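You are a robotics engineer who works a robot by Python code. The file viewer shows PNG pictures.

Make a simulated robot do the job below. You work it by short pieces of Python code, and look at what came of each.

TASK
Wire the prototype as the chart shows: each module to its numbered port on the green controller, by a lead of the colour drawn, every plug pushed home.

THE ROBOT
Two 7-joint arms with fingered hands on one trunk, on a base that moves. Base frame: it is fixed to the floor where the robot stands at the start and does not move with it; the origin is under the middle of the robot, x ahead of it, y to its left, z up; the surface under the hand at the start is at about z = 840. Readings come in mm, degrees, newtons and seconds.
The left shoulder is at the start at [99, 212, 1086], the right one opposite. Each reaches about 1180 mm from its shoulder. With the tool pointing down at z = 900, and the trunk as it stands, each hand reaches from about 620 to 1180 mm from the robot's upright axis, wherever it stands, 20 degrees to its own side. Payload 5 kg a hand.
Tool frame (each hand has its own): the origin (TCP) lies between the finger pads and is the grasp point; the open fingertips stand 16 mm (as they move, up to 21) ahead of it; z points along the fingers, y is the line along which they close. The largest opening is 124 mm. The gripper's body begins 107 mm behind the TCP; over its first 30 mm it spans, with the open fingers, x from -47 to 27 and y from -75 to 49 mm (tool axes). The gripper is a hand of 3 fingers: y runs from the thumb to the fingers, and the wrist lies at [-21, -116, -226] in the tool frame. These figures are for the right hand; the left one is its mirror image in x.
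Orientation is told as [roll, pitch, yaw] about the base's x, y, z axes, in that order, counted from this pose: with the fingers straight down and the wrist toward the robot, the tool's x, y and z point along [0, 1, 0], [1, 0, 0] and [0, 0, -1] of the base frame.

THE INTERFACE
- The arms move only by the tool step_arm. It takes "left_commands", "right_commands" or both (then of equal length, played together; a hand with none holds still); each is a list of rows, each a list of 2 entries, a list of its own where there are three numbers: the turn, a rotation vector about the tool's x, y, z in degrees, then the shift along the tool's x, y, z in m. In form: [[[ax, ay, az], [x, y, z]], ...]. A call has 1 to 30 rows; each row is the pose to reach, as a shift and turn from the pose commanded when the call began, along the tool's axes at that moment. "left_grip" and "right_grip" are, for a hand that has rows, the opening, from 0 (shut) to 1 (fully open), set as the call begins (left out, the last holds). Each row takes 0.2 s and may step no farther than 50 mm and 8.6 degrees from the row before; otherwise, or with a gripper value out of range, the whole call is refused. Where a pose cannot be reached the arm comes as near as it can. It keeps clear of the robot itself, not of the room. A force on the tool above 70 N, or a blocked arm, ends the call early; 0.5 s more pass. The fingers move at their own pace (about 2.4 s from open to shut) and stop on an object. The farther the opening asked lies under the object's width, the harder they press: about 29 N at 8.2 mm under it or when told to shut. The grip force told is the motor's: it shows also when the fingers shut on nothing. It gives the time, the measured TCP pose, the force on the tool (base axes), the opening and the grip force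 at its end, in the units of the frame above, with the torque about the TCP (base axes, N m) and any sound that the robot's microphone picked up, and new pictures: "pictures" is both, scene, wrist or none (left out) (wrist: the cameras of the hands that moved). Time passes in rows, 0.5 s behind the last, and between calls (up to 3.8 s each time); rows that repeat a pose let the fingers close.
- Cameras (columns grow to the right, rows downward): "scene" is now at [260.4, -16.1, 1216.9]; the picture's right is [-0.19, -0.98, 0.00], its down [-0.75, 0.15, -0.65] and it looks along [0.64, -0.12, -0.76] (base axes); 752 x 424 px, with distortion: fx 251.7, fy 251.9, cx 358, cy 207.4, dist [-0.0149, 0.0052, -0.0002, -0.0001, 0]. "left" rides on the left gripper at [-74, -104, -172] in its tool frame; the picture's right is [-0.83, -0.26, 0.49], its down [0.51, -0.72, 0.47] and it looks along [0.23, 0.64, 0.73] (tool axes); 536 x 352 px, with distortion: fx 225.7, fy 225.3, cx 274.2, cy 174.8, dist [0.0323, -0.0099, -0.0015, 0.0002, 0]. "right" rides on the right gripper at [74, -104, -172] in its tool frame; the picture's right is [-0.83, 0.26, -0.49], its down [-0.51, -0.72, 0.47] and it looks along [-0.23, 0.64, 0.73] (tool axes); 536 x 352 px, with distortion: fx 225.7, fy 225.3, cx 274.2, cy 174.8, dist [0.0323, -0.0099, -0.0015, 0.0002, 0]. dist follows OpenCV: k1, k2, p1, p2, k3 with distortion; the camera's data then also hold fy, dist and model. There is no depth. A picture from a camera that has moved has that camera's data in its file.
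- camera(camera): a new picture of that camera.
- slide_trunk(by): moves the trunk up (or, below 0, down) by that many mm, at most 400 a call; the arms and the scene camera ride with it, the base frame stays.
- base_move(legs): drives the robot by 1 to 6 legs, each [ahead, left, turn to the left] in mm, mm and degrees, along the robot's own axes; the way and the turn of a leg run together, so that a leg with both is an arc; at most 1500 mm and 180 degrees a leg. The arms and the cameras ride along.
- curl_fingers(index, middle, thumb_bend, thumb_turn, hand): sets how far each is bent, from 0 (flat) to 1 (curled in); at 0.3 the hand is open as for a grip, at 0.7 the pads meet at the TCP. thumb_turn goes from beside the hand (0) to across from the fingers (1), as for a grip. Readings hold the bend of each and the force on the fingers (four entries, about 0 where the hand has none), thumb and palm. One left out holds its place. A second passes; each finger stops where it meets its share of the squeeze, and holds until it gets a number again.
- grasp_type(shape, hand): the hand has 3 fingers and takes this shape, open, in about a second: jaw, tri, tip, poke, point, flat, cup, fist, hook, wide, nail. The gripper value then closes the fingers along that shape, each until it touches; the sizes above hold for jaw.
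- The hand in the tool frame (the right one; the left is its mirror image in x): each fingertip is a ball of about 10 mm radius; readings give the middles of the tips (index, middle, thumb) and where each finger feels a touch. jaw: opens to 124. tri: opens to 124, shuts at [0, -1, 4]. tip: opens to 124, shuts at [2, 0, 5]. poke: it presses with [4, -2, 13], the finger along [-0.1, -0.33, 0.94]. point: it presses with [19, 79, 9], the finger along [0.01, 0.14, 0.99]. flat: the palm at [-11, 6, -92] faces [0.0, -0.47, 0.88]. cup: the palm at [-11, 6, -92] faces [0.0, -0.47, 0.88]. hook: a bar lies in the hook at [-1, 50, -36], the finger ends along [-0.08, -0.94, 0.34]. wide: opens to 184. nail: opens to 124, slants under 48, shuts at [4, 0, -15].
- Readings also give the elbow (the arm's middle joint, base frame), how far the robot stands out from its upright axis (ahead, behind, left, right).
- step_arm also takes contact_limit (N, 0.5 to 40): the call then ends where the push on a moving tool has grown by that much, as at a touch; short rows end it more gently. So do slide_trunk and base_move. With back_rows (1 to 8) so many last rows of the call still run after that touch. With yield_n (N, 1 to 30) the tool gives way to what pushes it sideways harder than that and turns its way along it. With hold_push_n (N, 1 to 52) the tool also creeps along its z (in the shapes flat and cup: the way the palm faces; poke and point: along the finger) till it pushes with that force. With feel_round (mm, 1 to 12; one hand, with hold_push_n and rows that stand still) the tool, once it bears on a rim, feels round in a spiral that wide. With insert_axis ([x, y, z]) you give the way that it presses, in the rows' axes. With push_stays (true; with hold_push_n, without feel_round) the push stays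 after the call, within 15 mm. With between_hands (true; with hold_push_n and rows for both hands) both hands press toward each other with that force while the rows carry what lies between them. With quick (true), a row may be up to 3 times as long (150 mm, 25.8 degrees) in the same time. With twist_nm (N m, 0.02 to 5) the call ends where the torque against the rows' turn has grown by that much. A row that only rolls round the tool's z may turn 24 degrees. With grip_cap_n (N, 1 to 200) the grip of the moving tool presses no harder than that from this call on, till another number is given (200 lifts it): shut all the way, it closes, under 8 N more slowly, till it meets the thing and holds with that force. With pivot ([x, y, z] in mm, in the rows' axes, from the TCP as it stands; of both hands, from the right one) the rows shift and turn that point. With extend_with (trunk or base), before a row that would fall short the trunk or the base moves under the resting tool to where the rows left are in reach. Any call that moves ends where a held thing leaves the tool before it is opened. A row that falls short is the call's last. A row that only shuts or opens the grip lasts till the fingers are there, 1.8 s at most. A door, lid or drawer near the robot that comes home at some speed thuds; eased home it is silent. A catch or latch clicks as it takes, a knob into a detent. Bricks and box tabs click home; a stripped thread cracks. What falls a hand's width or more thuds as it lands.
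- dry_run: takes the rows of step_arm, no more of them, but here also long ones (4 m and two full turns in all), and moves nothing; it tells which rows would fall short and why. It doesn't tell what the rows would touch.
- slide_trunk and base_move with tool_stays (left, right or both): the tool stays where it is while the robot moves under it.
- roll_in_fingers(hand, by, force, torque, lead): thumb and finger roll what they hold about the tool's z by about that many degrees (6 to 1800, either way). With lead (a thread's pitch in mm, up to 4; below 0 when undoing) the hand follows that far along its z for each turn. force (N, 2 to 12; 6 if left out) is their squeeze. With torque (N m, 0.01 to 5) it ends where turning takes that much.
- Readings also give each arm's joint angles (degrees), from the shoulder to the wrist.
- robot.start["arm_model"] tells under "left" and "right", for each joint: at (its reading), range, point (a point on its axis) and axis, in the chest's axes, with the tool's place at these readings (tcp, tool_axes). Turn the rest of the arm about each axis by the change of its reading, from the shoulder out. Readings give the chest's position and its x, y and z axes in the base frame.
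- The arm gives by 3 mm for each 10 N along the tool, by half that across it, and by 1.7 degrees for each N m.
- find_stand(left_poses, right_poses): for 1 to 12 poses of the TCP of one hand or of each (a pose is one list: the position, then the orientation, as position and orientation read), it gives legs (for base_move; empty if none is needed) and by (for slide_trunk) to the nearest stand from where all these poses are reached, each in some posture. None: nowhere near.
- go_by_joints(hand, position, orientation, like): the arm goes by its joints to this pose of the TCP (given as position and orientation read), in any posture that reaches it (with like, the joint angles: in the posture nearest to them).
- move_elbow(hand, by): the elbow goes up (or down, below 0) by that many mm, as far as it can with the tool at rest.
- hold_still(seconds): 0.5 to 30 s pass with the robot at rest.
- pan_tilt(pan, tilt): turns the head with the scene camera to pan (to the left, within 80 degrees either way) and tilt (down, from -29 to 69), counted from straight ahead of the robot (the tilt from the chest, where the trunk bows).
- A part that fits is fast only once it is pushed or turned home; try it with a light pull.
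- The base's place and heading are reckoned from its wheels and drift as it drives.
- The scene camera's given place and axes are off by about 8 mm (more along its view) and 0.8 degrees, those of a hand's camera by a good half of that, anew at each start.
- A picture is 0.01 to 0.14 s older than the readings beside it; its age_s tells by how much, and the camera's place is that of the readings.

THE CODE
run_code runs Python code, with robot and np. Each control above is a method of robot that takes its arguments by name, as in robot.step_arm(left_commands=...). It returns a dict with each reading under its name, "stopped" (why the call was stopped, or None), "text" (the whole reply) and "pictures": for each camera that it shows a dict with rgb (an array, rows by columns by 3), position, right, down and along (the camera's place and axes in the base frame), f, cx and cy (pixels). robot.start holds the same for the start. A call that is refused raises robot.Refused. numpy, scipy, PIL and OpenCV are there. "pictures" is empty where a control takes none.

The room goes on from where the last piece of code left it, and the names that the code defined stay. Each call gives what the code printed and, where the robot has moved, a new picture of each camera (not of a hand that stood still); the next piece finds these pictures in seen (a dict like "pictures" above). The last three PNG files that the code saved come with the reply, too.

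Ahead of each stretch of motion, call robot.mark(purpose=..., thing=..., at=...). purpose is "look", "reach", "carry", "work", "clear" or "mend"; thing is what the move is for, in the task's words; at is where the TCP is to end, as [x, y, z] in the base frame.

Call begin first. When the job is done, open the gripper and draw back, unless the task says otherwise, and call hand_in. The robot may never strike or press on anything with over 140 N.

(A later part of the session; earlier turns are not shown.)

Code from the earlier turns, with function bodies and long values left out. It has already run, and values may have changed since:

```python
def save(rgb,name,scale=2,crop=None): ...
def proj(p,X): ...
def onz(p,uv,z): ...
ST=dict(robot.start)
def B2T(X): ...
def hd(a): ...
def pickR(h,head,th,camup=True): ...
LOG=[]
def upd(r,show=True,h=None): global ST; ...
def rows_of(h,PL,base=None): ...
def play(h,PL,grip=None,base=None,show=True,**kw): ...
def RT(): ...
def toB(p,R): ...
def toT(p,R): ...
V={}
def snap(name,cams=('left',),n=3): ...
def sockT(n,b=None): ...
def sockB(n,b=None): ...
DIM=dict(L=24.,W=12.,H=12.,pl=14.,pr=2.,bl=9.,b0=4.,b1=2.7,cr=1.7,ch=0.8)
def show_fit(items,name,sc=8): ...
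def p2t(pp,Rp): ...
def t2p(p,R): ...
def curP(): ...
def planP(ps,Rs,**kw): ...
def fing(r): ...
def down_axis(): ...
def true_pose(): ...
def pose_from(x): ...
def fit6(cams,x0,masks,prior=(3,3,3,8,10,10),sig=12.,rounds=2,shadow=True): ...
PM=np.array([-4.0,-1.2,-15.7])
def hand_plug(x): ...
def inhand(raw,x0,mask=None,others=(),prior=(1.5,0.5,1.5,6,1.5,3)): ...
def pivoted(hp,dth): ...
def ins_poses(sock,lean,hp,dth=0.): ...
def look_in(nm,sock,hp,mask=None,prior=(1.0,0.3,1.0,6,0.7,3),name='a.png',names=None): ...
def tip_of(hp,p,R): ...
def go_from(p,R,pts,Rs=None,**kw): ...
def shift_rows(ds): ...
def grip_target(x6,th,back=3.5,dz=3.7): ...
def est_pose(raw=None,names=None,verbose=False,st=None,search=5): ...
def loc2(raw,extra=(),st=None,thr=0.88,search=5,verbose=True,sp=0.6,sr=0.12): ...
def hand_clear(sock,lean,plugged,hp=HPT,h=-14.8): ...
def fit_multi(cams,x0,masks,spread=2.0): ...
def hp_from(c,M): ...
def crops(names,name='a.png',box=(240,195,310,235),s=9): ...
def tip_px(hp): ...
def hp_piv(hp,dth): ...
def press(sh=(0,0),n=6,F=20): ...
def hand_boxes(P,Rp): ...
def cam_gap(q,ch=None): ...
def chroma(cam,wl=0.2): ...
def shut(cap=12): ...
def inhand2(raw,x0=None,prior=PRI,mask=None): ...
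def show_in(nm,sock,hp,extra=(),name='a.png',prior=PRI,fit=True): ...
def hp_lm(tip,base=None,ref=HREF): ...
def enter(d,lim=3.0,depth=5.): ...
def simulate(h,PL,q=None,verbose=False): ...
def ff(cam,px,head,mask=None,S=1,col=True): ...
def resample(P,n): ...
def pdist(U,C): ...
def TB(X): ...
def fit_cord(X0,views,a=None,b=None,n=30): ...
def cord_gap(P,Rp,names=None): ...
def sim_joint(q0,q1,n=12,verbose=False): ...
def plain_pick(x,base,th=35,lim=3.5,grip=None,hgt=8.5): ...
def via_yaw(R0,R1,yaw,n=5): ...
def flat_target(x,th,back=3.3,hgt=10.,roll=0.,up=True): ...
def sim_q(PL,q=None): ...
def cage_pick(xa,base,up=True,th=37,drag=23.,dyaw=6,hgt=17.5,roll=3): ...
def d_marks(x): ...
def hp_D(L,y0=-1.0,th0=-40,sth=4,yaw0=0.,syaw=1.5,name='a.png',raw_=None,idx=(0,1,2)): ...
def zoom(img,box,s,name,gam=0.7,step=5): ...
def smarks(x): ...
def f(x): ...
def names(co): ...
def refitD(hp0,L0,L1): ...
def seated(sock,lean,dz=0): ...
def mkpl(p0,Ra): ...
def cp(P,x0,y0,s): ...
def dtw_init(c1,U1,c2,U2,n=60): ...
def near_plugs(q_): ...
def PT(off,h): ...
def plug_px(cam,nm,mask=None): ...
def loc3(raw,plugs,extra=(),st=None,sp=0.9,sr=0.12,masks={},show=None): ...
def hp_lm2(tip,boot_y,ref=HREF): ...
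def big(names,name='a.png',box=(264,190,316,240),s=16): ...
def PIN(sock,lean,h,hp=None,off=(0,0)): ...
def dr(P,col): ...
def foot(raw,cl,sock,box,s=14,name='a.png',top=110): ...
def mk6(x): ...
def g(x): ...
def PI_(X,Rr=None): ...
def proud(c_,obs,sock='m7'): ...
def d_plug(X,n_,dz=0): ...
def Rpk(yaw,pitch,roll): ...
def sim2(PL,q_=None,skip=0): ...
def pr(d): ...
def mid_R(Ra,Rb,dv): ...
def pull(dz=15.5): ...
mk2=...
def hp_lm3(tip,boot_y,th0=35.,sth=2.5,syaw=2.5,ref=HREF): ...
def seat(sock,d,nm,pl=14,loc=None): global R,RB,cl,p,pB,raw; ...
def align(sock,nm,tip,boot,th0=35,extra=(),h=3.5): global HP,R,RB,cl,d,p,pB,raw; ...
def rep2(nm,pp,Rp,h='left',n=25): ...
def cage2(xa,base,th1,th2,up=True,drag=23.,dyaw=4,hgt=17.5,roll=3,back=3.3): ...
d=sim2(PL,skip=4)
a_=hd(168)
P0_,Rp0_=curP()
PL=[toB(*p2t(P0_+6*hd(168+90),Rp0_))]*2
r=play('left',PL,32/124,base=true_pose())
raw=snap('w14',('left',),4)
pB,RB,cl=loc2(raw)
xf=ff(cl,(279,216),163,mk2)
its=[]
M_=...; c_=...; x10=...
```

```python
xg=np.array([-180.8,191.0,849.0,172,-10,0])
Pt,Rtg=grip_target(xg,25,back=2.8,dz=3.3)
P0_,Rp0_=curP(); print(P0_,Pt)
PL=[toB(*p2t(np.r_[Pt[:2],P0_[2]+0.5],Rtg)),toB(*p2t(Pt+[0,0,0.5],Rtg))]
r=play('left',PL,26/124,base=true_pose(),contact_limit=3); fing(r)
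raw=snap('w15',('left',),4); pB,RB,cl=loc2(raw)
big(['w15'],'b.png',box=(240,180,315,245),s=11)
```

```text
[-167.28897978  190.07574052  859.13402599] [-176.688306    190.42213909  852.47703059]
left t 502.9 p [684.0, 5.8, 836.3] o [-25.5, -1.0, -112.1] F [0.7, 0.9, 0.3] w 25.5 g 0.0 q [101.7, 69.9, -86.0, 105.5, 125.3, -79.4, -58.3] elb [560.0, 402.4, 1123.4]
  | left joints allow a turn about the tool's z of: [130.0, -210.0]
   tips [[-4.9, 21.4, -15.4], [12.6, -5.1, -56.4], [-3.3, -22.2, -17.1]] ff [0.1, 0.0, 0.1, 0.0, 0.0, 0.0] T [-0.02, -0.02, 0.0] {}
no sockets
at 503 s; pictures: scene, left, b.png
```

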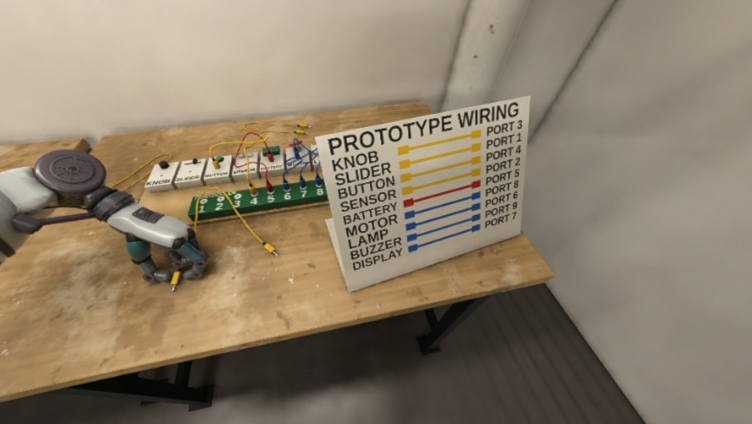

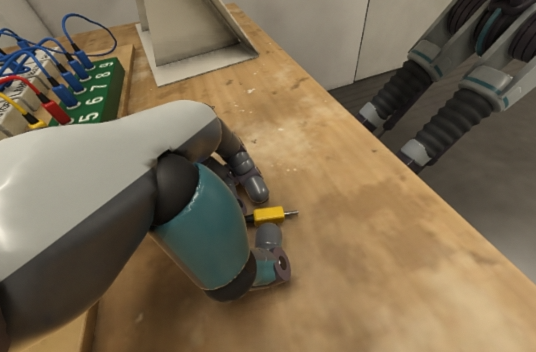

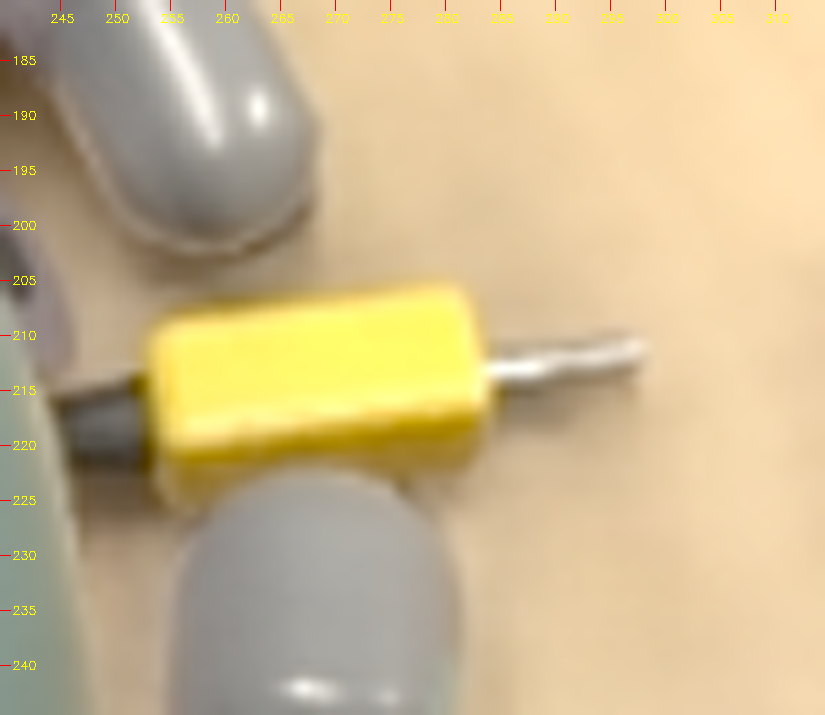

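```python
its=[]
for pit,z in ((0,846.5),(-6,847.8),(-13,849.2)):
    c=B2T(onz(cl,np.array([268.5,215.3]),z)[0])
    x10=fit6([chroma(cl)],[c[0],c[1],z,168,pit,0],[mk2],prior=(3,3,0.7,8,6,5)); print(x10.round(1))
    c_,M_=pose_from(x10); its.append((cl,c_,M_,DIM)); print(toT(c_+27.4*M_[:,0],M_)[0].round(1), curP()[0].round(1), ((toT(c_,M_)[0]-curP()[0])@toT(c_,M_)[1]).round(1))
show_fit(its,'a.png')
save(snap('w15s',('scene',),4)['rgb'],'b.png',10,(135,230,225,300))
```

```text
[-1.804e+02  1.895e+02  8.472e+02  1.650e+02  3.000e-01  7.900e+00]
[-206.8  196.6  847.3] [-177.2  190.7  852.7] [ 2.7  1.2 -5.7]
[-180.4  190.2  848.5  164.5    0.9    8.2]
[-206.8  197.6  848.9] [-177.2  190.7  852.7] [ 2.9  0.7 -4.4]
[-180.7  191.2  849.8  171.   -10.2    5.4]
[-207.4  195.4  845. ] [-177.2  190.7  852.7] [ 4.  -0.2 -2.2]
at 503 s; pictures: a.png, b.png
```

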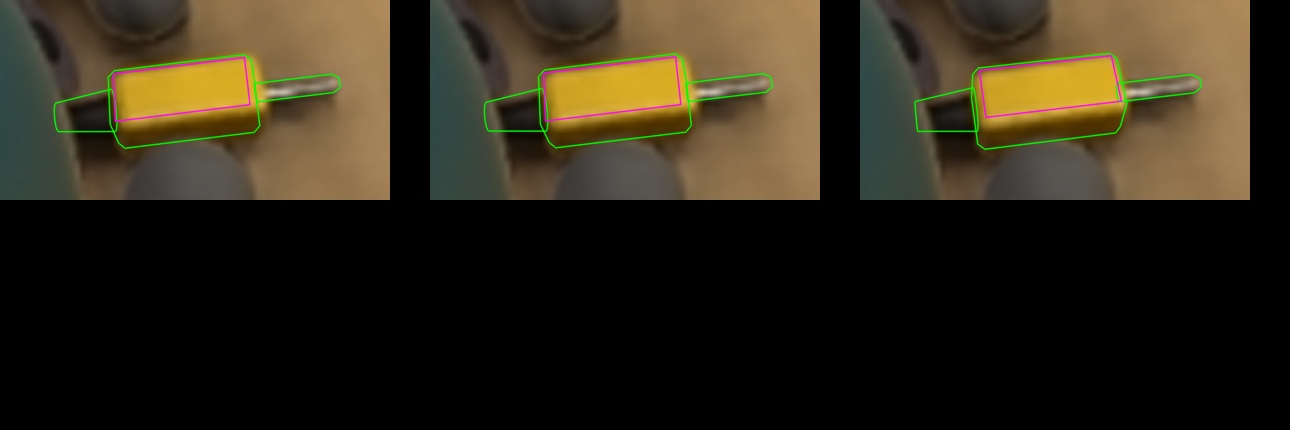

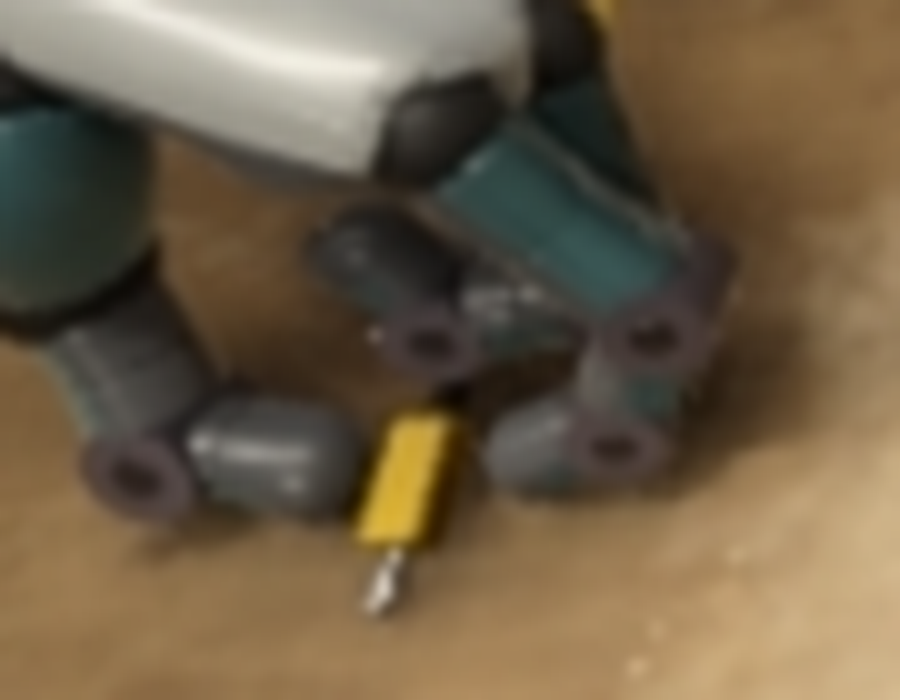

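```python
P0_,Rp0_=curP()
Rtg=pickR('left',170,32.5,True); Pt=P0_+0.6*hd(168)+[0,-0.5,0.2]
r=play('left',[toB(*p2t(Pt,Rtg))],base=true_pose(),contact_limit=3)
r=shut()
raw=snap('w16',('left',),4); big(['w16'],'a.png',box=(240,185,315,245),s=11)
```

```text
left t 503.6 p [684.0, 5.8, 837.2] o [-32.1, -0.3, -113.9] F [0.5, 0.0, -0.1] w 26.3 g 0.0 q [101.7, 66.7, -86.6, 101.8, 127.3, -85.3, -56.3] elb [579.9, 384.6, 1116.6]
  | left joints allow a turn about the tool's z of: [120.0, -220.0]
left t 505.9 p [683.0, 5.9, 835.9] o [-32.1, -0.1, -114.1] F [-1.3, 0.8, 2.2] w 7.4 g 11.5 q [101.5, 66.6, -86.5, 101.6, 127.1, -85.3, -56.5] elb [579.4, 384.4, 1116.1]
  | left joints allow a turn about the tool's z of: [120.0, -220.0]
   tips [[-7.1, 11.5, -15.4], [11.7, -4.5, -68.7], [-2.6, -16.3, -17.4]] ff [9.9, 0.0, 0.0, 0.0, 12.2, 0.1] T [0.02, -0.04, 0.06] {'left_touch': [[-4.8, 4.5, -13.2], None, [-1.2, -8.9, -13.8]]}
at 506 s; pictures: scene, left, a.png
```

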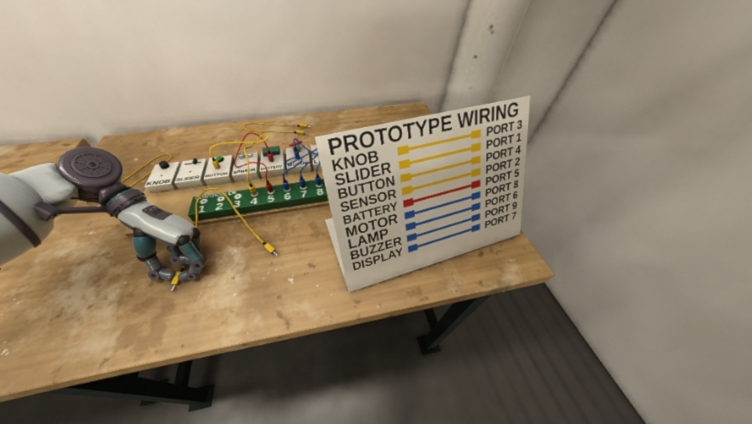

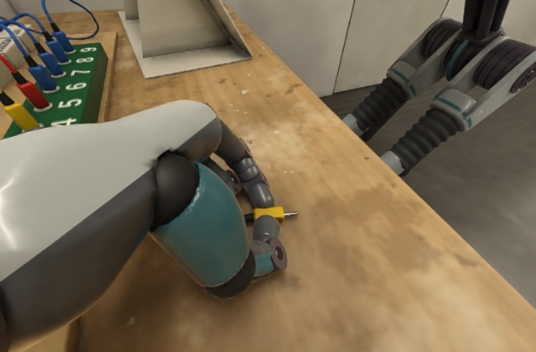

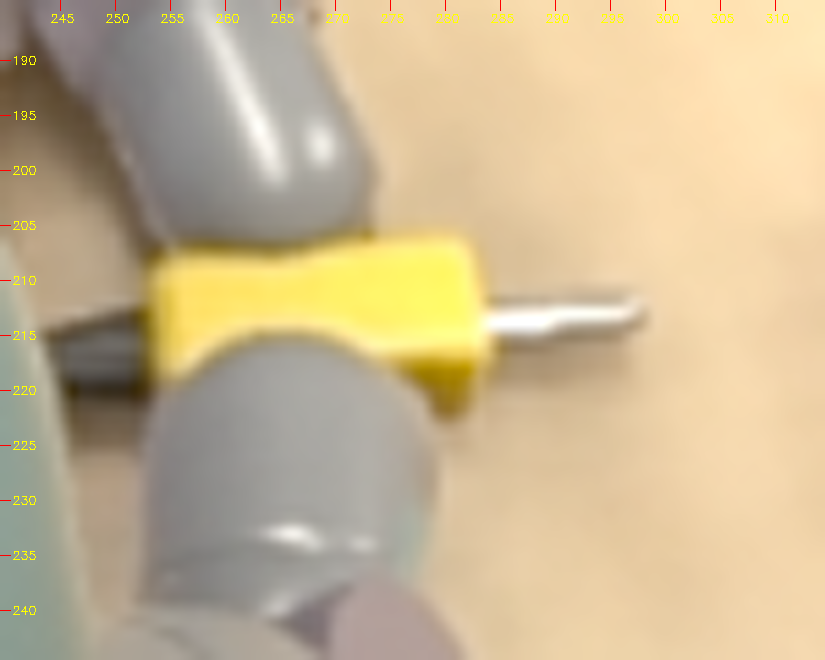

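```python
prev=None
for i,l in enumerate(LOG):
    t=l.get('left_touch'); 
    if t and t[0] and t[2] and (prev is None or not(prev and prev[0] and prev[2])):
        print(i,l['clock'],t,l['left_gripper_width'],l['left_fingertips'][0],l['left_fingertips'][2])
    prev=t
HP=hp_lm3(np.array([298.2,212.8]),216.6,32.5); c_,M_=hand_plug(HP); print(((c_-PM)@M_).round(1))
```

```text
5 10.8 [[-1.4, 4.3, 4.9], None, [0.9, -6.1, 4.6]] 4.7 [-4.7, 11.0, 4.6] [0.8, -12.9, 3.3]
17 35.6 [[0.1, 4.2, -6.9], None, [1.5, -7.8, -8.7]] 5.6 [-6.9, 11.5, -14.3] [-3.8, -15.0, -16.6]
20 40.7 [[-4.4, 5.0, -13.4], None, [-2.9, -10.7, -13.2]] 6.6 [-5.9, 12.7, -13.8] [-4.6, -14.5, -17.4]
37 78.3 [[-5.1, 4.3, -12.8], None, [-3.7, -8.1, -14.1]] 6.2 [-7.5, 11.3, -13.8] [-2.9, -16.0, -17.2]
48 99.6 [[-2.7, 4.6, -13.0], None, [-0.3, -10.0, -12.8]] 8.0 [-5.6, 13.2, -14.1] [-3.6, -15.0, -17.3]
61 135.0 [[-4.3, 4.3, -12.9], None, [-1.9, -11.0, -12.5]] 6.4 [-6.3, 10.3, -14.1] [-3.0, -15.9, -16.7]
69 152.7 [[-4.9, 4.0, -10.8], None, [-0.9, -7.5, -12.8]] 5.8 [-5.7, 10.3, -13.9] [0.2, -15.5, -18.6]
74 166.0 [[-4.6, 5.5, -13.8], None, [-1.8, -9.4, -11.9]] 7.0 [-5.7, 11.7, -13.3] [-3.5, -15.0, -16.4]
86 192.3 [[-4.1, 4.1, -12.5], None, [-1.9, -10.6, -12.0]] 6.6 [-6.2, 11.0, -15.2] [-2.9, -15.4, -17.3]
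94 215.3 [[-7.9, 6.1, -11.0], None, [-2.9, -6.3, -16.3]] 9.0 [-5.7, 13.4, -15.4] [-3.1, -15.1, -16.5]
104 243.9 [[-4.4, 4.5, -13.1], None, [-3.8, -9.9, -12.3]] 6.5 [-7.3, 10.2, -14.1] [-3.0, -15.4, -17.2]
123 273.2 [[-4.7, 2.0, -14.1], None, [-3.3, -9.4, -15.2]] 5.6 [-5.9, 10.7, -12.8] [-1.9, -20.3, -15.1]
126 276.9 [[-7.4, 0.5, -11.2], None, [-5.4, -10.7, -9.0]] 1.6 [-6.3, 8.1, -12.9] [-2.2, -16.8, -15.6]
130 282.6 [[-3.9, 3.2, -11.3], None, [-1.8, -9.1, -13.1]] 4.1 [-6.0, 9.7, -13.8] [-3.8, -17.0, -17.1]
161 345.5 [[-2.9, 3.8, -9.1], None, [-0.8, -7.6, -11.1]] 4.9 [-6.3, 10.7, -13.9] [-1.1, -16.0, -17.5]
165 350.8 [[-7.1, 4.4, -13.1], None, [-5.3, -7.0, -14.8]] 6.8 [-8.0, 11.1, -14.8] [-3.3, -14.8, -17.1]
172 367.2 [[-3.9, 4.3, -13.2], None, [-3.0, -9.2, -12.8]] 7.4 [-6.3, 11.4, -14.2] [-3.7, -14.9, -17.0]
184 403.7 [[-3.8, 5.5, -12.8], None, [-2.8, -7.2, -14.5]] 7.3 [-5.5, 12.1, -15.1] [-3.4, -14.9, -17.5]
193 424.4 [[-3.7, 6.2, -13.4], None, [-5.5, -8.3, -13.1]] 7.9 [-5.4, 12.9, -15.3] [-2.9, -14.8, -17.2]
203 446.9 [[-4.0, 4.0, -13.1], None, [-1.3, -11.3, -12.4]] 7.2 [-5.7, 11.5, -15.8] [-2.6, -15.3, -16.5]
212 470.8 [[-3.9, 6.1, -11.1], None, [-1.6, -5.9, -13.6]] 7.4 [-6.1, 12.7, -15.7] [-2.3, -14.1, -17.3]
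219 495.9 [[-5.3, 4.6, -15.1], None, [-3.4, -6.9, -15.8]] 7.0 [-5.6, 12.7, -15.3] [-1.6, -15.1, -16.7]
227 505.9 [[-4.8, 4.5, -13.2], None, [-1.2, -8.9, -13.8]] 7.4 [-7.1, 11.5, -15.4] [-2.6, -16.3, -17.4]
lm3 [-1.   0.1 -1.2  0.5 -2. ] [ -5.4  -2.  -12.6  33.8  -8.7  -3. ]
[ 2.9 -0.3 -1.8]
at 506 s; pictures: none, as the robot has not moved
```

```python
P0_,Rp0_=curP()
for LEAN in (125,130):
  Pf,Rf=PIN('p3',LEAN,20,HP)
  for dv in ([0,0,0],[0,0,15],[0,0,-15]):
    PL=planP([P0_,P0_+[10,0,80],np.array([-140,150,1100]),np.array([-60,95,1090]),Pf+[-8,0,60],Pf],[Rp0_,Rp0_,mid_R(Rp0_,Rf,dv),Rf,Rf],ts=[0,0.1,0.42,0.75,1])
    d_=sim2(PL,skip=3); print(LEAN,dv,end=' '); pr(d_)
  Pe,Re=PIN('p3',LEAN,-14.5,HP); d2=sim2(planP([Pf,Pe],[Rf,Re],step=10),d_['q']); pr(d2); print(near_plugs(d2['q']))
print([t2p(*toT(*x))[0].round() for x in PL])
```

```text
125 [0, 0, 0] {'n': 19, 'q': [90.0, 59.0, -65.0, 93.0, 144.0, -73.0, -145.0], 'ez': 1062, 'err': 0.0, 'mm': 17, 'jump': 9, 'cam': 58, 'table': 81, 'boxes': 37, 'feat': 112, 'plugs': 20}
125 [0, 0, 15] {'n': 20, 'q': [91.0, 59.0, -66.0, 93.0, 144.0, -72.0, -146.0], 'ez': 1066, 'err': 0.0, 'mm': 16, 'jump': 9, 'cam': 67, 'table': 81, 'boxes': 37, 'feat': 112, 'plugs': 20}
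125 [0, 0, -15] {'n': 20, 'q': [89.0, 59.0, -63.0, 93.0, 143.0, -73.0, -145.0], 'ez': 1058, 'err': 0.0, 'mm': 17, 'jump': 9, 'cam': 44, 'table': 81, 'boxes': 37, 'feat': 112, 'plugs': 20}
{'n': 5, 'q': [87.0, 58.0, -64.0, 92.0, 143.0, -72.0, -148.0], 'ez': 1046, 'err': 0.0, 'mm': 20, 'jump': 0, 'cam': 99, 'table': 46, 'boxes': 3, 'feat': 97, 'plugs': 17}
[('p4', 17, 0, [-13, 73, 895, 10])]
130 [0, 0, 0] {'n': 19, 'q': [90.0, 61.0, -65.0, 96.0, 144.0, -67.0, -144.0], 'ez': 1067, 'err': 0.0, 'mm': 17, 'jump': 10, 'cam': 60, 'table': 81, 'boxes': 37, 'feat': 115, 'plugs': 19}
130 [0, 0, 15] {'n': 20, 'q': [91.0, 62.0, -66.0, 96.0, 144.0, -66.0, -144.0], 'ez': 1071, 'err': 0.0, 'mm': 17, 'jump': 9, 'cam': 68, 'table': 81, 'boxes': 37, 'feat': 115, 'plugs': 19}
130 [0, 0, -15] {'n': 20, 'q': [89.0, 61.0, -64.0, 96.0, 143.0, -67.0, -143.0], 'ez': 1063, 'err': 0.0, 'mm': 18, 'jump': 9, 'cam': 46, 'table': 81, 'boxes': 37, 'feat': 115, 'plugs': 19}
{'n': 5, 'q': [87.0, 60.0, -65.0, 95.0, 143.0, -66.0, -146.0], 'ez': 1051, 'err': 0.0, 'mm': 20, 'jump': 0, 'cam': 99, 'table': 46, 'boxes': 2, 'feat': 109, 'plugs': 16}
[('p4', 16, 0, [-12, 72, 895, 10])]
[array([-176.,  190.,  870.]), array([-171.,  188.,  908.]), array([-166.,  185.,  938.]), array([-162.,  180.,  966.]), array([-158.,  175.,  994.]), array([-153.,  168., 1023.]), array([-147.,  161., 1048.]), array([-140.,  154., 1067.]), array([-131.,  146., 1082.]), array([-120.,  137., 1091.]), array([-104.,  126., 1095.]), array([ -88.,  114., 1092.]), array([ -73.,  105., 1085.]), array([ -59.,   98., 1074.]), array([ -46.,   92., 1059.]), array([ -35.,   88., 1040.]), array([ -20.,   84., 1005.]), array([ -9.,  82., 969.]), array([ -3.,  81., 942.]), array([ -1.,  81., 929.])]
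at 506 s; pictures: none, as the robot has not moved
```

```python
LEAN=125
Pf,Rf=PIN('p3',LEAN,24,HP)
PL=planP([P0_,P0_+[10,0,80],np.array([-140,150,1100]),np.array([-60,95,1090]),Pf+[-8,0,60],Pf],[Rp0_,Rp0_,mid_R(Rp0_,Rf,[0,0,12]),Rf,Rf],ts=[0,0.1,0.42,0.75,1])
dr=robot.dry_run(left_commands=rows_of('left',PL,true_pose())); print(dr['text'][:400])
robot.mark(purpose='carry',thing='yellow lead plug to port 3',at=[float(v) for v in PL[-1][0]])
r=play('left',PL,base=true_pose()); fing(r)
raw=snap('x1',('left','scene','right'),4)
big(['x1'],'a.png',box=(240,185,330,245),s=11)
save(V['x1_scene']['rgb'],'b.png',5,(130,100,330,290))
save(V['x1_right']['rgb'],'c.png',6,(20,120,190,270))
```

```text
every row is in reach
left fingertips at the last pose, as now bent (base frame): [[811.0, -154.0, 931.0], [825.0, -115.0, 974.0], [838.0, -148.0, 931.0]]
left t 510.4 p [827.1, -167.7, 927.5] o [56.5, -8.9, -165.6] F [-1.0, -0.2, -0.6] w 6.9 g 11.6 q [91.1, 59.4, -65.5, 93.2, 144.5, -72.5, -145.5] elb [597.9, 344.2, 1070.5]
  | left joints allow a turn about the tool's z of: [60.0, -140.0]
   tips [[-7.1, 11.5, -15.4], [11.7, -2.3, -71.4], [-2.6, -16.3, -17.4]] ff [9.5, 0.0, 0.1, 0.1, 9.5, 0.1] T [-0.01, 0.02, -0.01] {'left_touch': [[-5.1, 4.7, -13.2], None, [-3.2, -7.1, -14.0]]}
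at 510 s; pictures: scene, left, a.png, b.png, c.png
```

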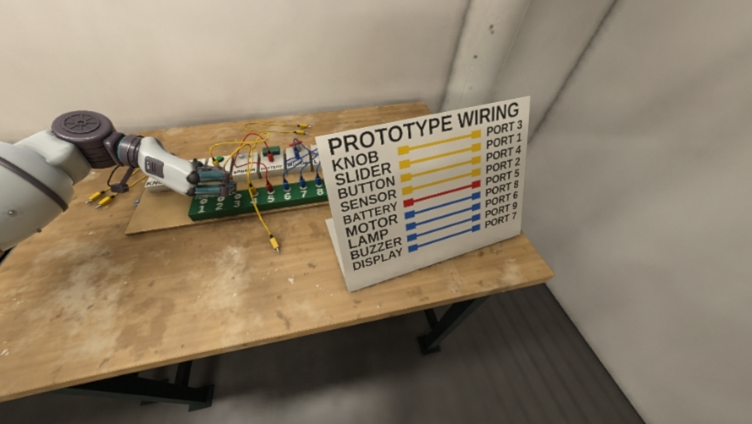

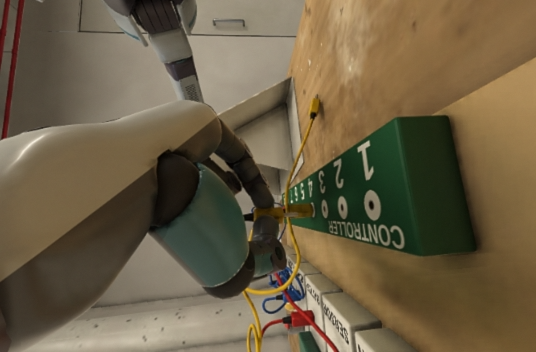

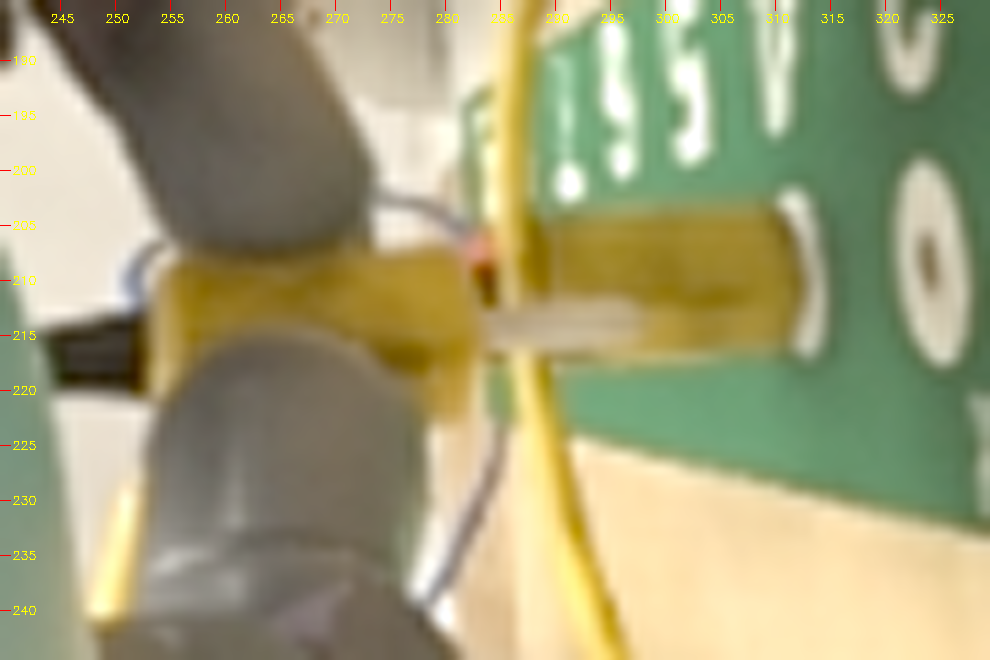

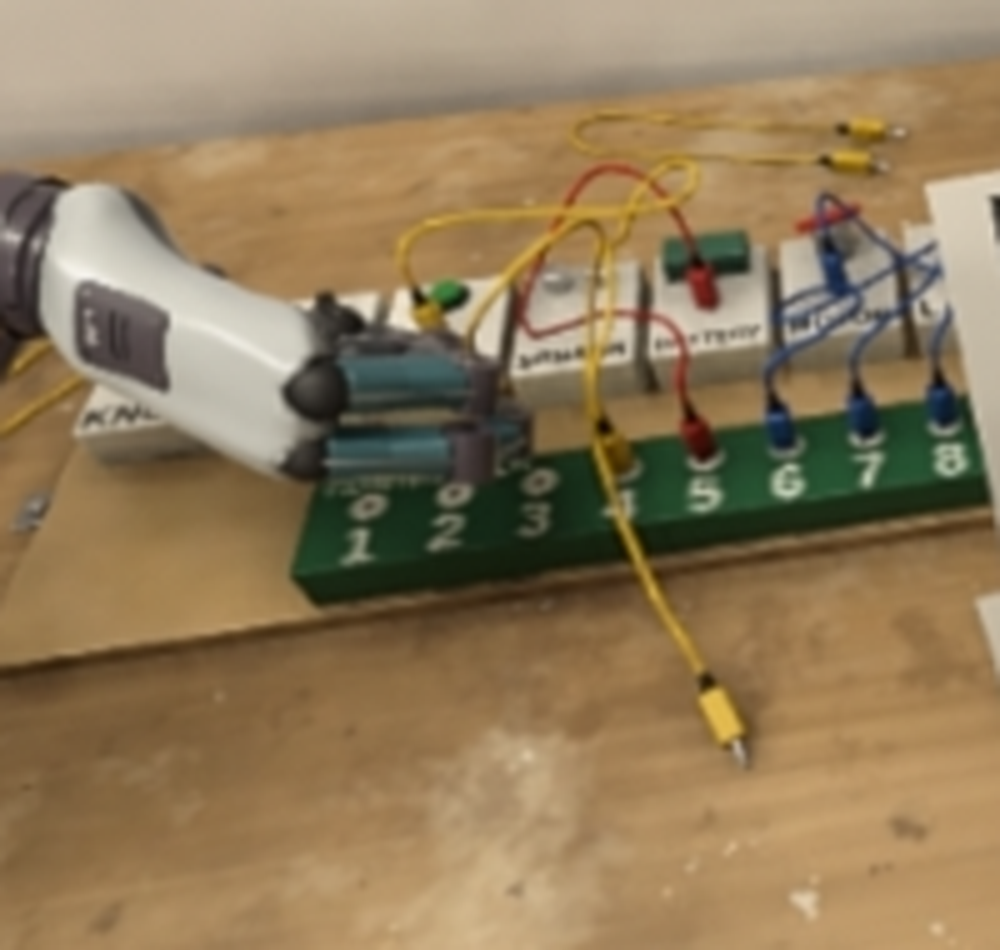

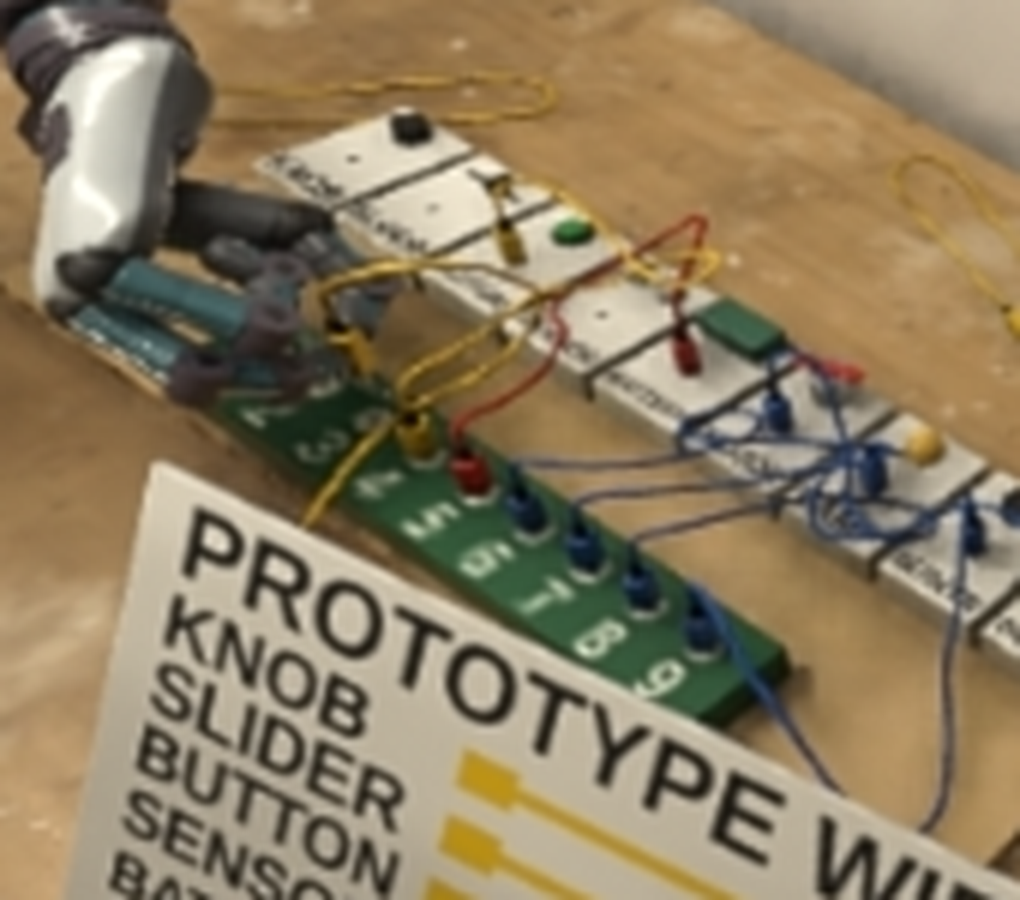

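```python
align('p3','x2',(297.8,213.8),216.7,34)
foot(raw,cl,'p3',(262,188,332,236),s=9,name='b.png')
```

```text
lm3 [-1.1  0.1  1.4  0.2 -1.4] [ -5.1  -2.3 -12.6  36.4  -8.3  -3. ]
n [ 0.12  0.67 -0.12 -0.05  0.02  0.02] {'p1': [-0.0, -0.3], 'p3': [-0.0, 0.0]}
[ 3.1 -1.1 23.8] [ 0.016 -0.045 -0.999]
[ -2.6  -0.2 -20.2] [ 2.6  0.9 -0.5]
left t 511.4 p [823.4, -165.9, 905.3] o [53.6, -8.4, -166.0] F [0.9, 0.0, -0.1] w 6.9 g 12.0 q [90.9, 58.7, -66.3, 92.6, 142.0, -73.5, -144.5] elb [603.1, 340.6, 1061.4]
  | left joints allow a turn about the tool's z of: [60.0, -140.0]
n [ 0.04  0.97 -0.14 -0.07  0.01  0.02] {'p1': [-0.0, -0.4]}
[-0.3  0.4  3. ] [-0.003 -0.001 -1.   ] hole px [[301.1 214. ]]
at 511 s; pictures: scene, left, a.png, b.png
```

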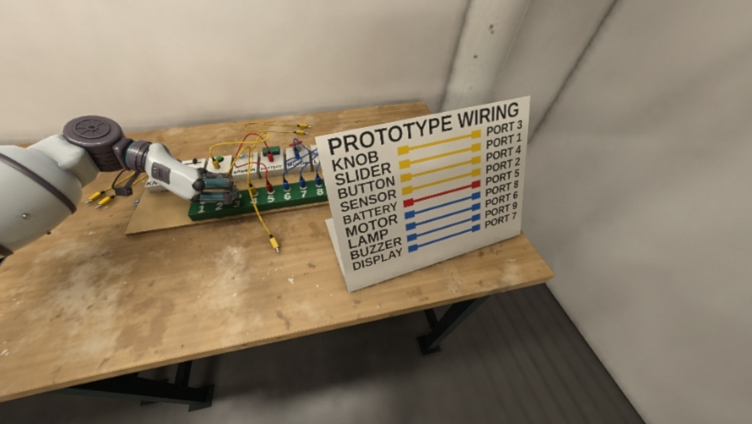

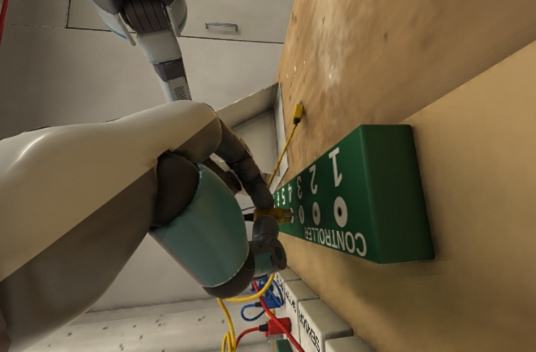

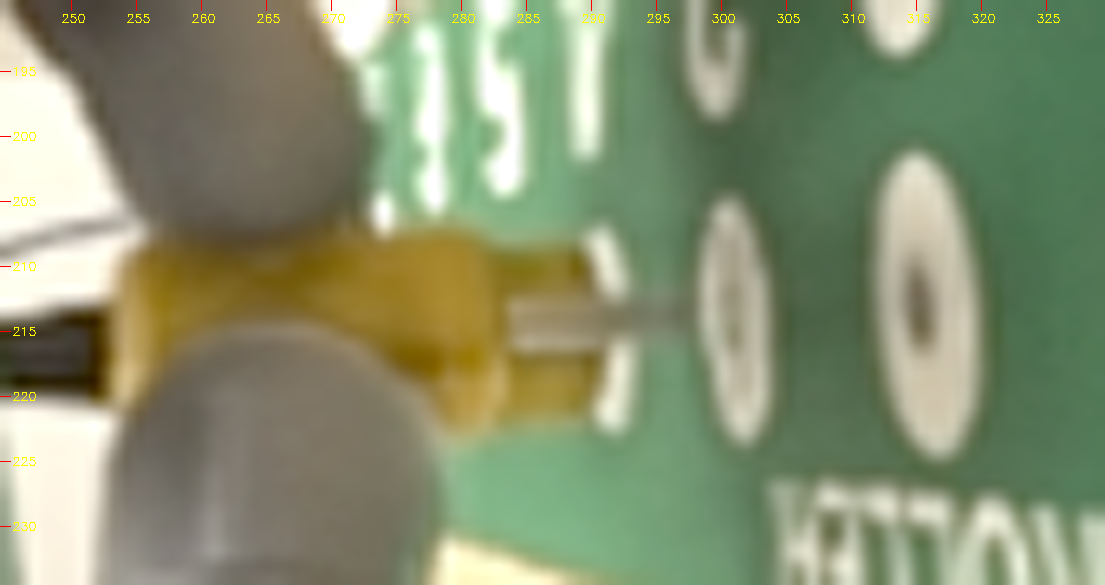

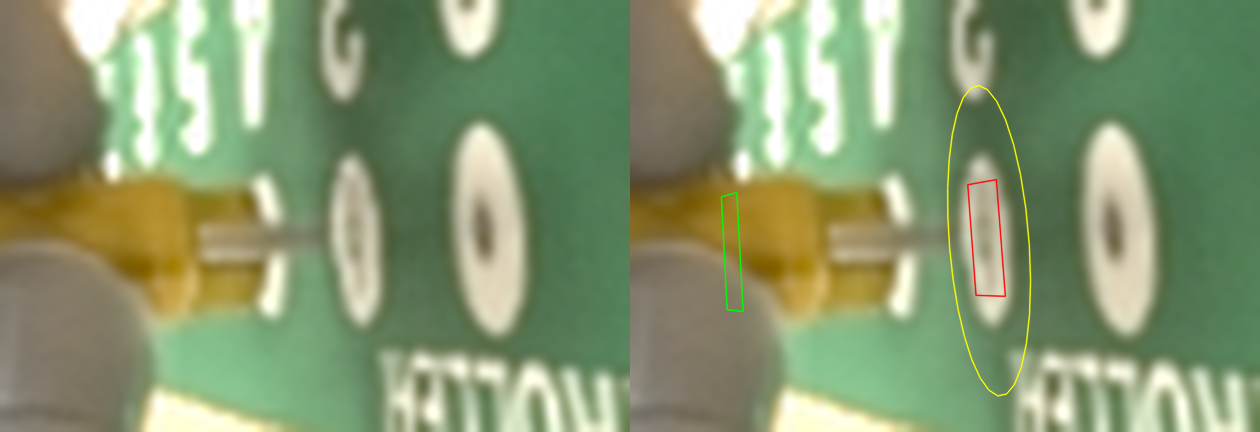

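```python
robot.mark(purpose='work',thing='yellow plug into port 3',at=[float(v) for v in np.array(ST['left_position'])+[0,0,-18]])
ok=seat('p3',d,'x3'); print(ok)
```

```text
left t 512.8 p [822.4, -166.4, 901.5] o [53.4, -8.3, -166.1] F [1.1, 0.5, 0.2] w 6.8 g 11.7 q [90.4, 58.5, -66.1, 92.5, 141.7, -73.5, -144.6] elb [598.3, 342.9, 1057.4]
STOPPED: stopped in row 3 (left hand): the force on the tool changed by as much as was asked; the commanded pose now lies on the row's line, as far along as the tool got
  | left joints allow a turn about the tool's z of: [60.0, -140.0] | stopped in row 3 (left hand): the force on the tool changed by as much as was asked; the commanded pose now lies on the row's line, as far along as the tool got
   tips [[-7.1, 11.5, -15.4], [11.7, -2.3, -71.4], [-2.6, -16.3, -17.4]] ff [9.6, 0.1, 0.1, 0.0, 10.5, 0.1] T [0.0, -0.05, -0.02] {'left_touch': [[-4.0, 3.8, -13.5], None, [-3.9, -8.1, -13.0]]}
depth 0.8
False
at 513 s; pictures: scene, left, a.png
```

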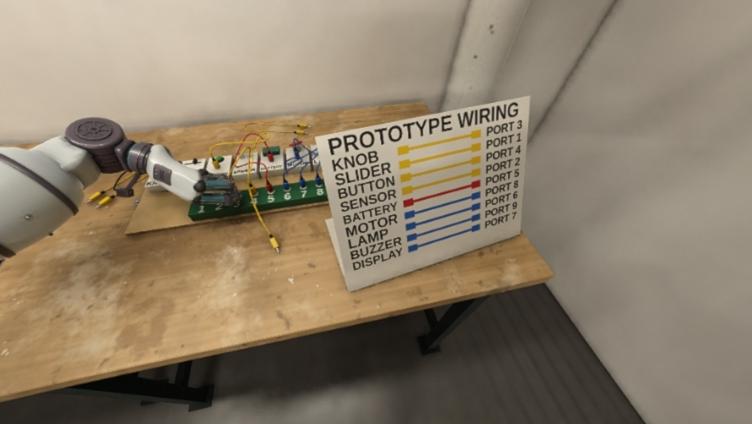

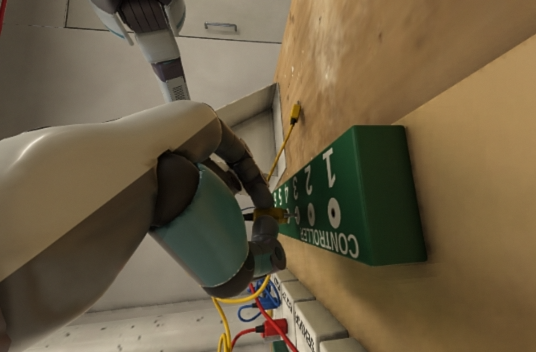

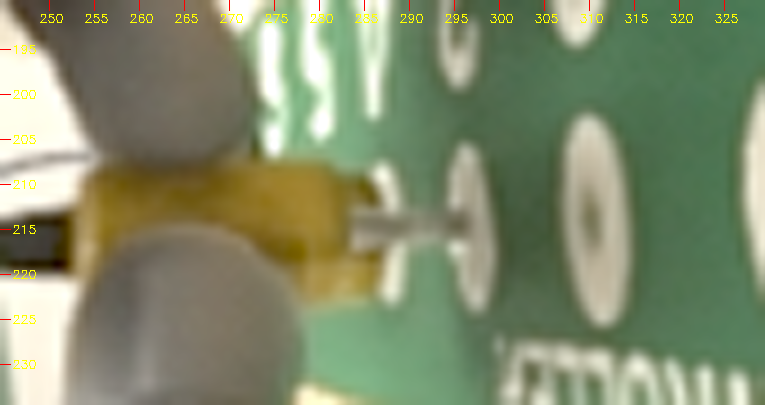

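```python
raw=snap('x4',('left','right','scene'),6); pB,RB,cl=loc2(raw); p,R=toT(pB,RB)
print((tip_of(HP,p,R)-sockT('p3')).round(1),proj(cl,[sockB('p3')]))
big(['x4'],'a.png',box=(275,198,318,230),s=22)
save(V['x4_right']['rgb'],'b.png',16,(62,175,112,220))
save(V['x4_scene']['rgb'],'c.png',16,(215,175,265,215))
```

```text
n [ 0.52  0.86 -0.25 -0.06  0.05  0.01] {'p1': [-0.2, -0.3]}
[-0.7 -0.2 -1. ] [[296.7701896  214.66262611]]
at 513 s; pictures: a.png, b.png, c.png
```

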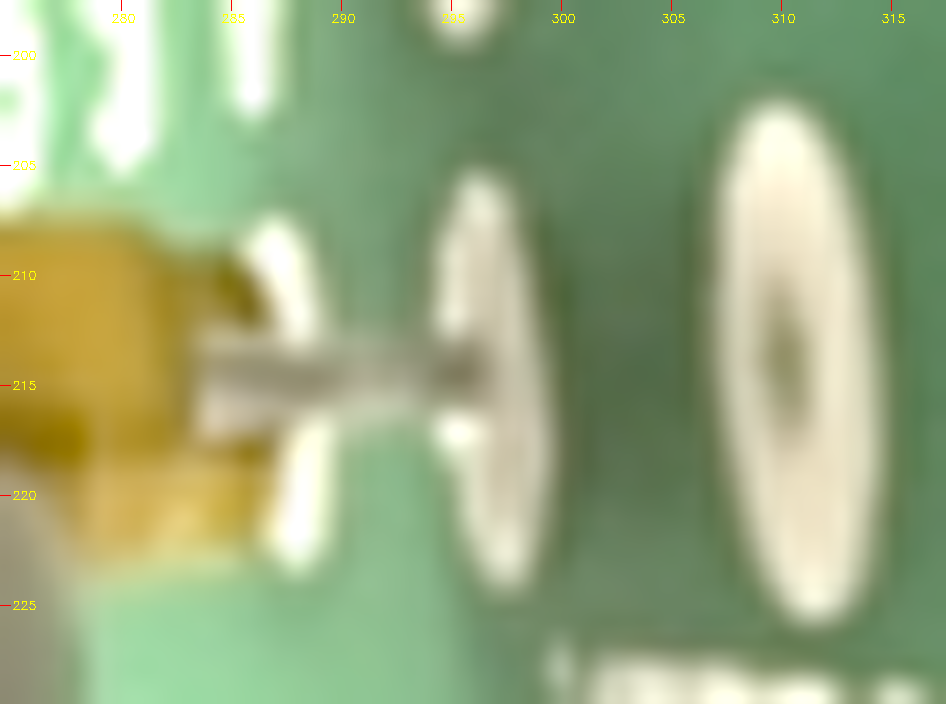

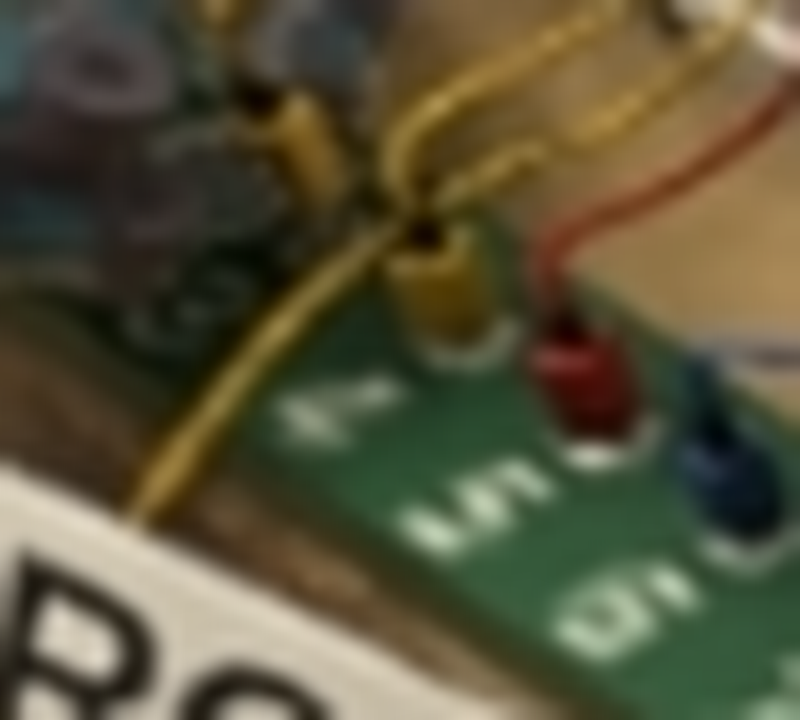

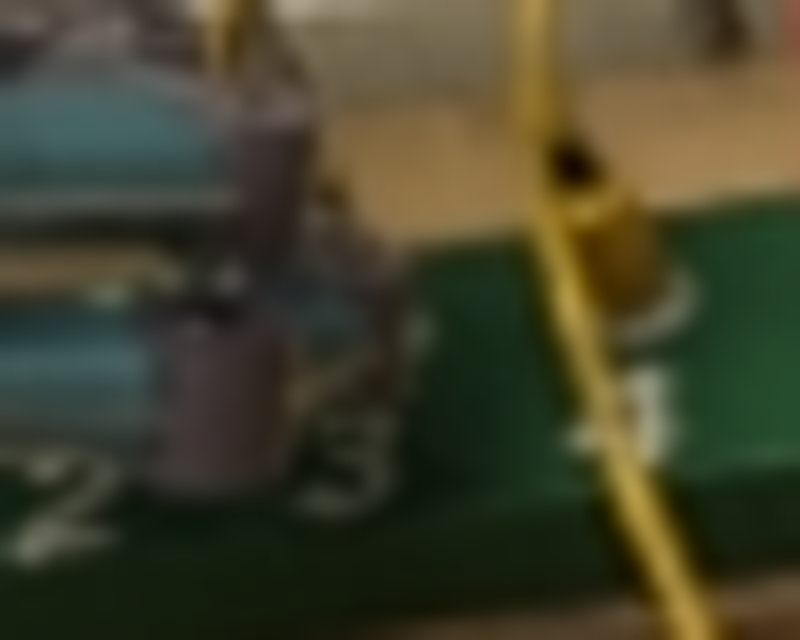

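```python
z0=ST['left_position'][2]
dd=RT()@np.array([0.7,0.3,0])
r=robot.step_arm(left_commands=shift_rows([dd]*3),hold_push_n=6,insert_axis=down_axis()); upd(r,True,'left'); fing(r)
print('sank',z0-ST['left_position'][2])
raw=snap('x5',('left',),4); big(['x5'],'a.png',box=(255,195,318,232),s=14)
```

```text
left t 513.7 p [822.9, -167.3, 898.8] o [53.4, -8.3, -166.0] F [0.8, 1.3, 2.7] w 7.0 g 11.6 q [90.2, 58.4, -66.1, 92.3, 141.6, -73.4, -144.7] elb [600.2, 338.0, 1056.5]
  | left joints allow a turn about the tool's z of: [60.0, -140.0]
   tips [[-7.3, 12.2, -15.2], [11.7, -2.3, -71.4], [-2.1, -15.4, -16.8]] ff [9.8, 0.1, 0.0, 0.1, 11.3, 0.1] T [0.08, -0.04, 0.01] {'left_touch': [[-3.8, 4.2, -12.9], None, [-4.1, -7.2, -12.9]]}
sank 2.7000000000000455
at 514 s; pictures: scene, a.png
```

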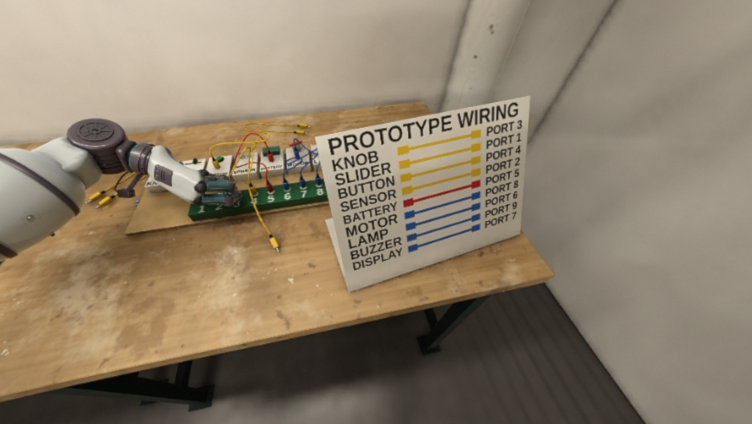

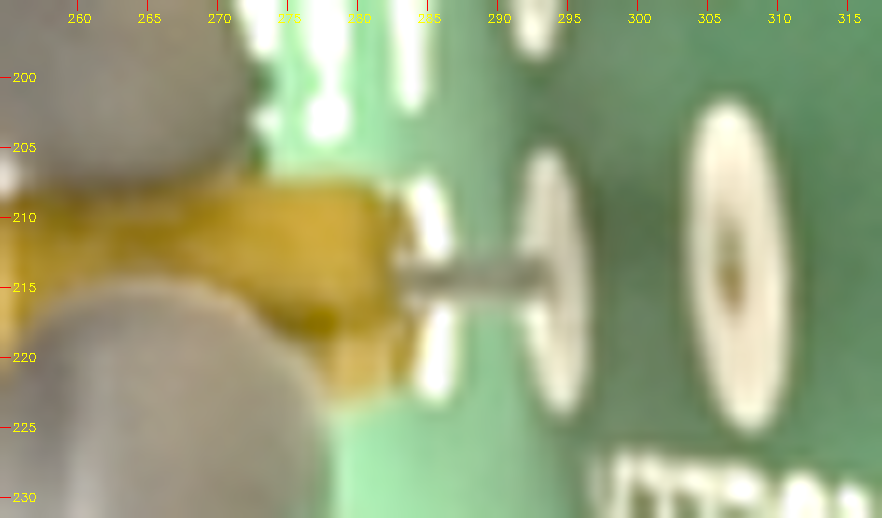

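```python
r=press(0.7*hd(LEAN)[:2],n=9,F=24); raw=snap('x6',('left',),3)
if 'snap' in r['text']:
    r=pull(14); raw=snap('x7',('left',),3); big(['x6','x7'],'a.png',box=(245,190,330,235),s=9)
else: big(['x6'],'a.png',box=(245,190,330,235),s=12)
```

```text
left t 516.0 p [823.7, -165.2, 884.9] o [53.6, -8.2, -166.1] F [1.6, 1.7, 21.2] w 5.5 g 28.7 q [88.8, 58.0, -65.6, 91.5, 141.0, -73.4, -146.0] elb [600.2, 339.1, 1049.0]
  | left joints allow a turn about the tool's z of: [60.0, -140.0] | heard: snap
   tips [[-6.4, 12.1, -13.1], [12.1, -3.0, -71.3], [1.1, -15.0, -18.4]] ff [26.0, 0.0, 0.0, 0.0, 28.6, 0.0] T [0.15, 0.05, -0.01] {'left_touch': [[-1.6, 4.8, -8.3], None, [2.1, -7.4, -10.2]]}
left t 516.9 p [824.5, -164.6, 888.2] o [53.5, -8.2, -166.0] F [-0.6, 2.1, -6.7] w 3.7 g 29.3 q [88.7, 58.1, -65.1, 91.9, 140.8, -73.5, -145.3] elb [598.1, 337.4, 1049.9]
  | left joints allow a turn about the tool's z of: [60.0, -140.0]
   tips [[-6.2, 10.3, -13.0], [12.1, -3.0, -71.3], [-0.6, -14.8, -17.6]] ff [25.8, 0.0, 0.0, 0.1, 26.3, 0.1] T [-0.04, -0.03, 0.01] {'left_touch': [[-1.8, 3.9, -9.1], None, [0.4, -8.3, -9.4]]}
at 517 s; pictures: scene, left, a.png
```

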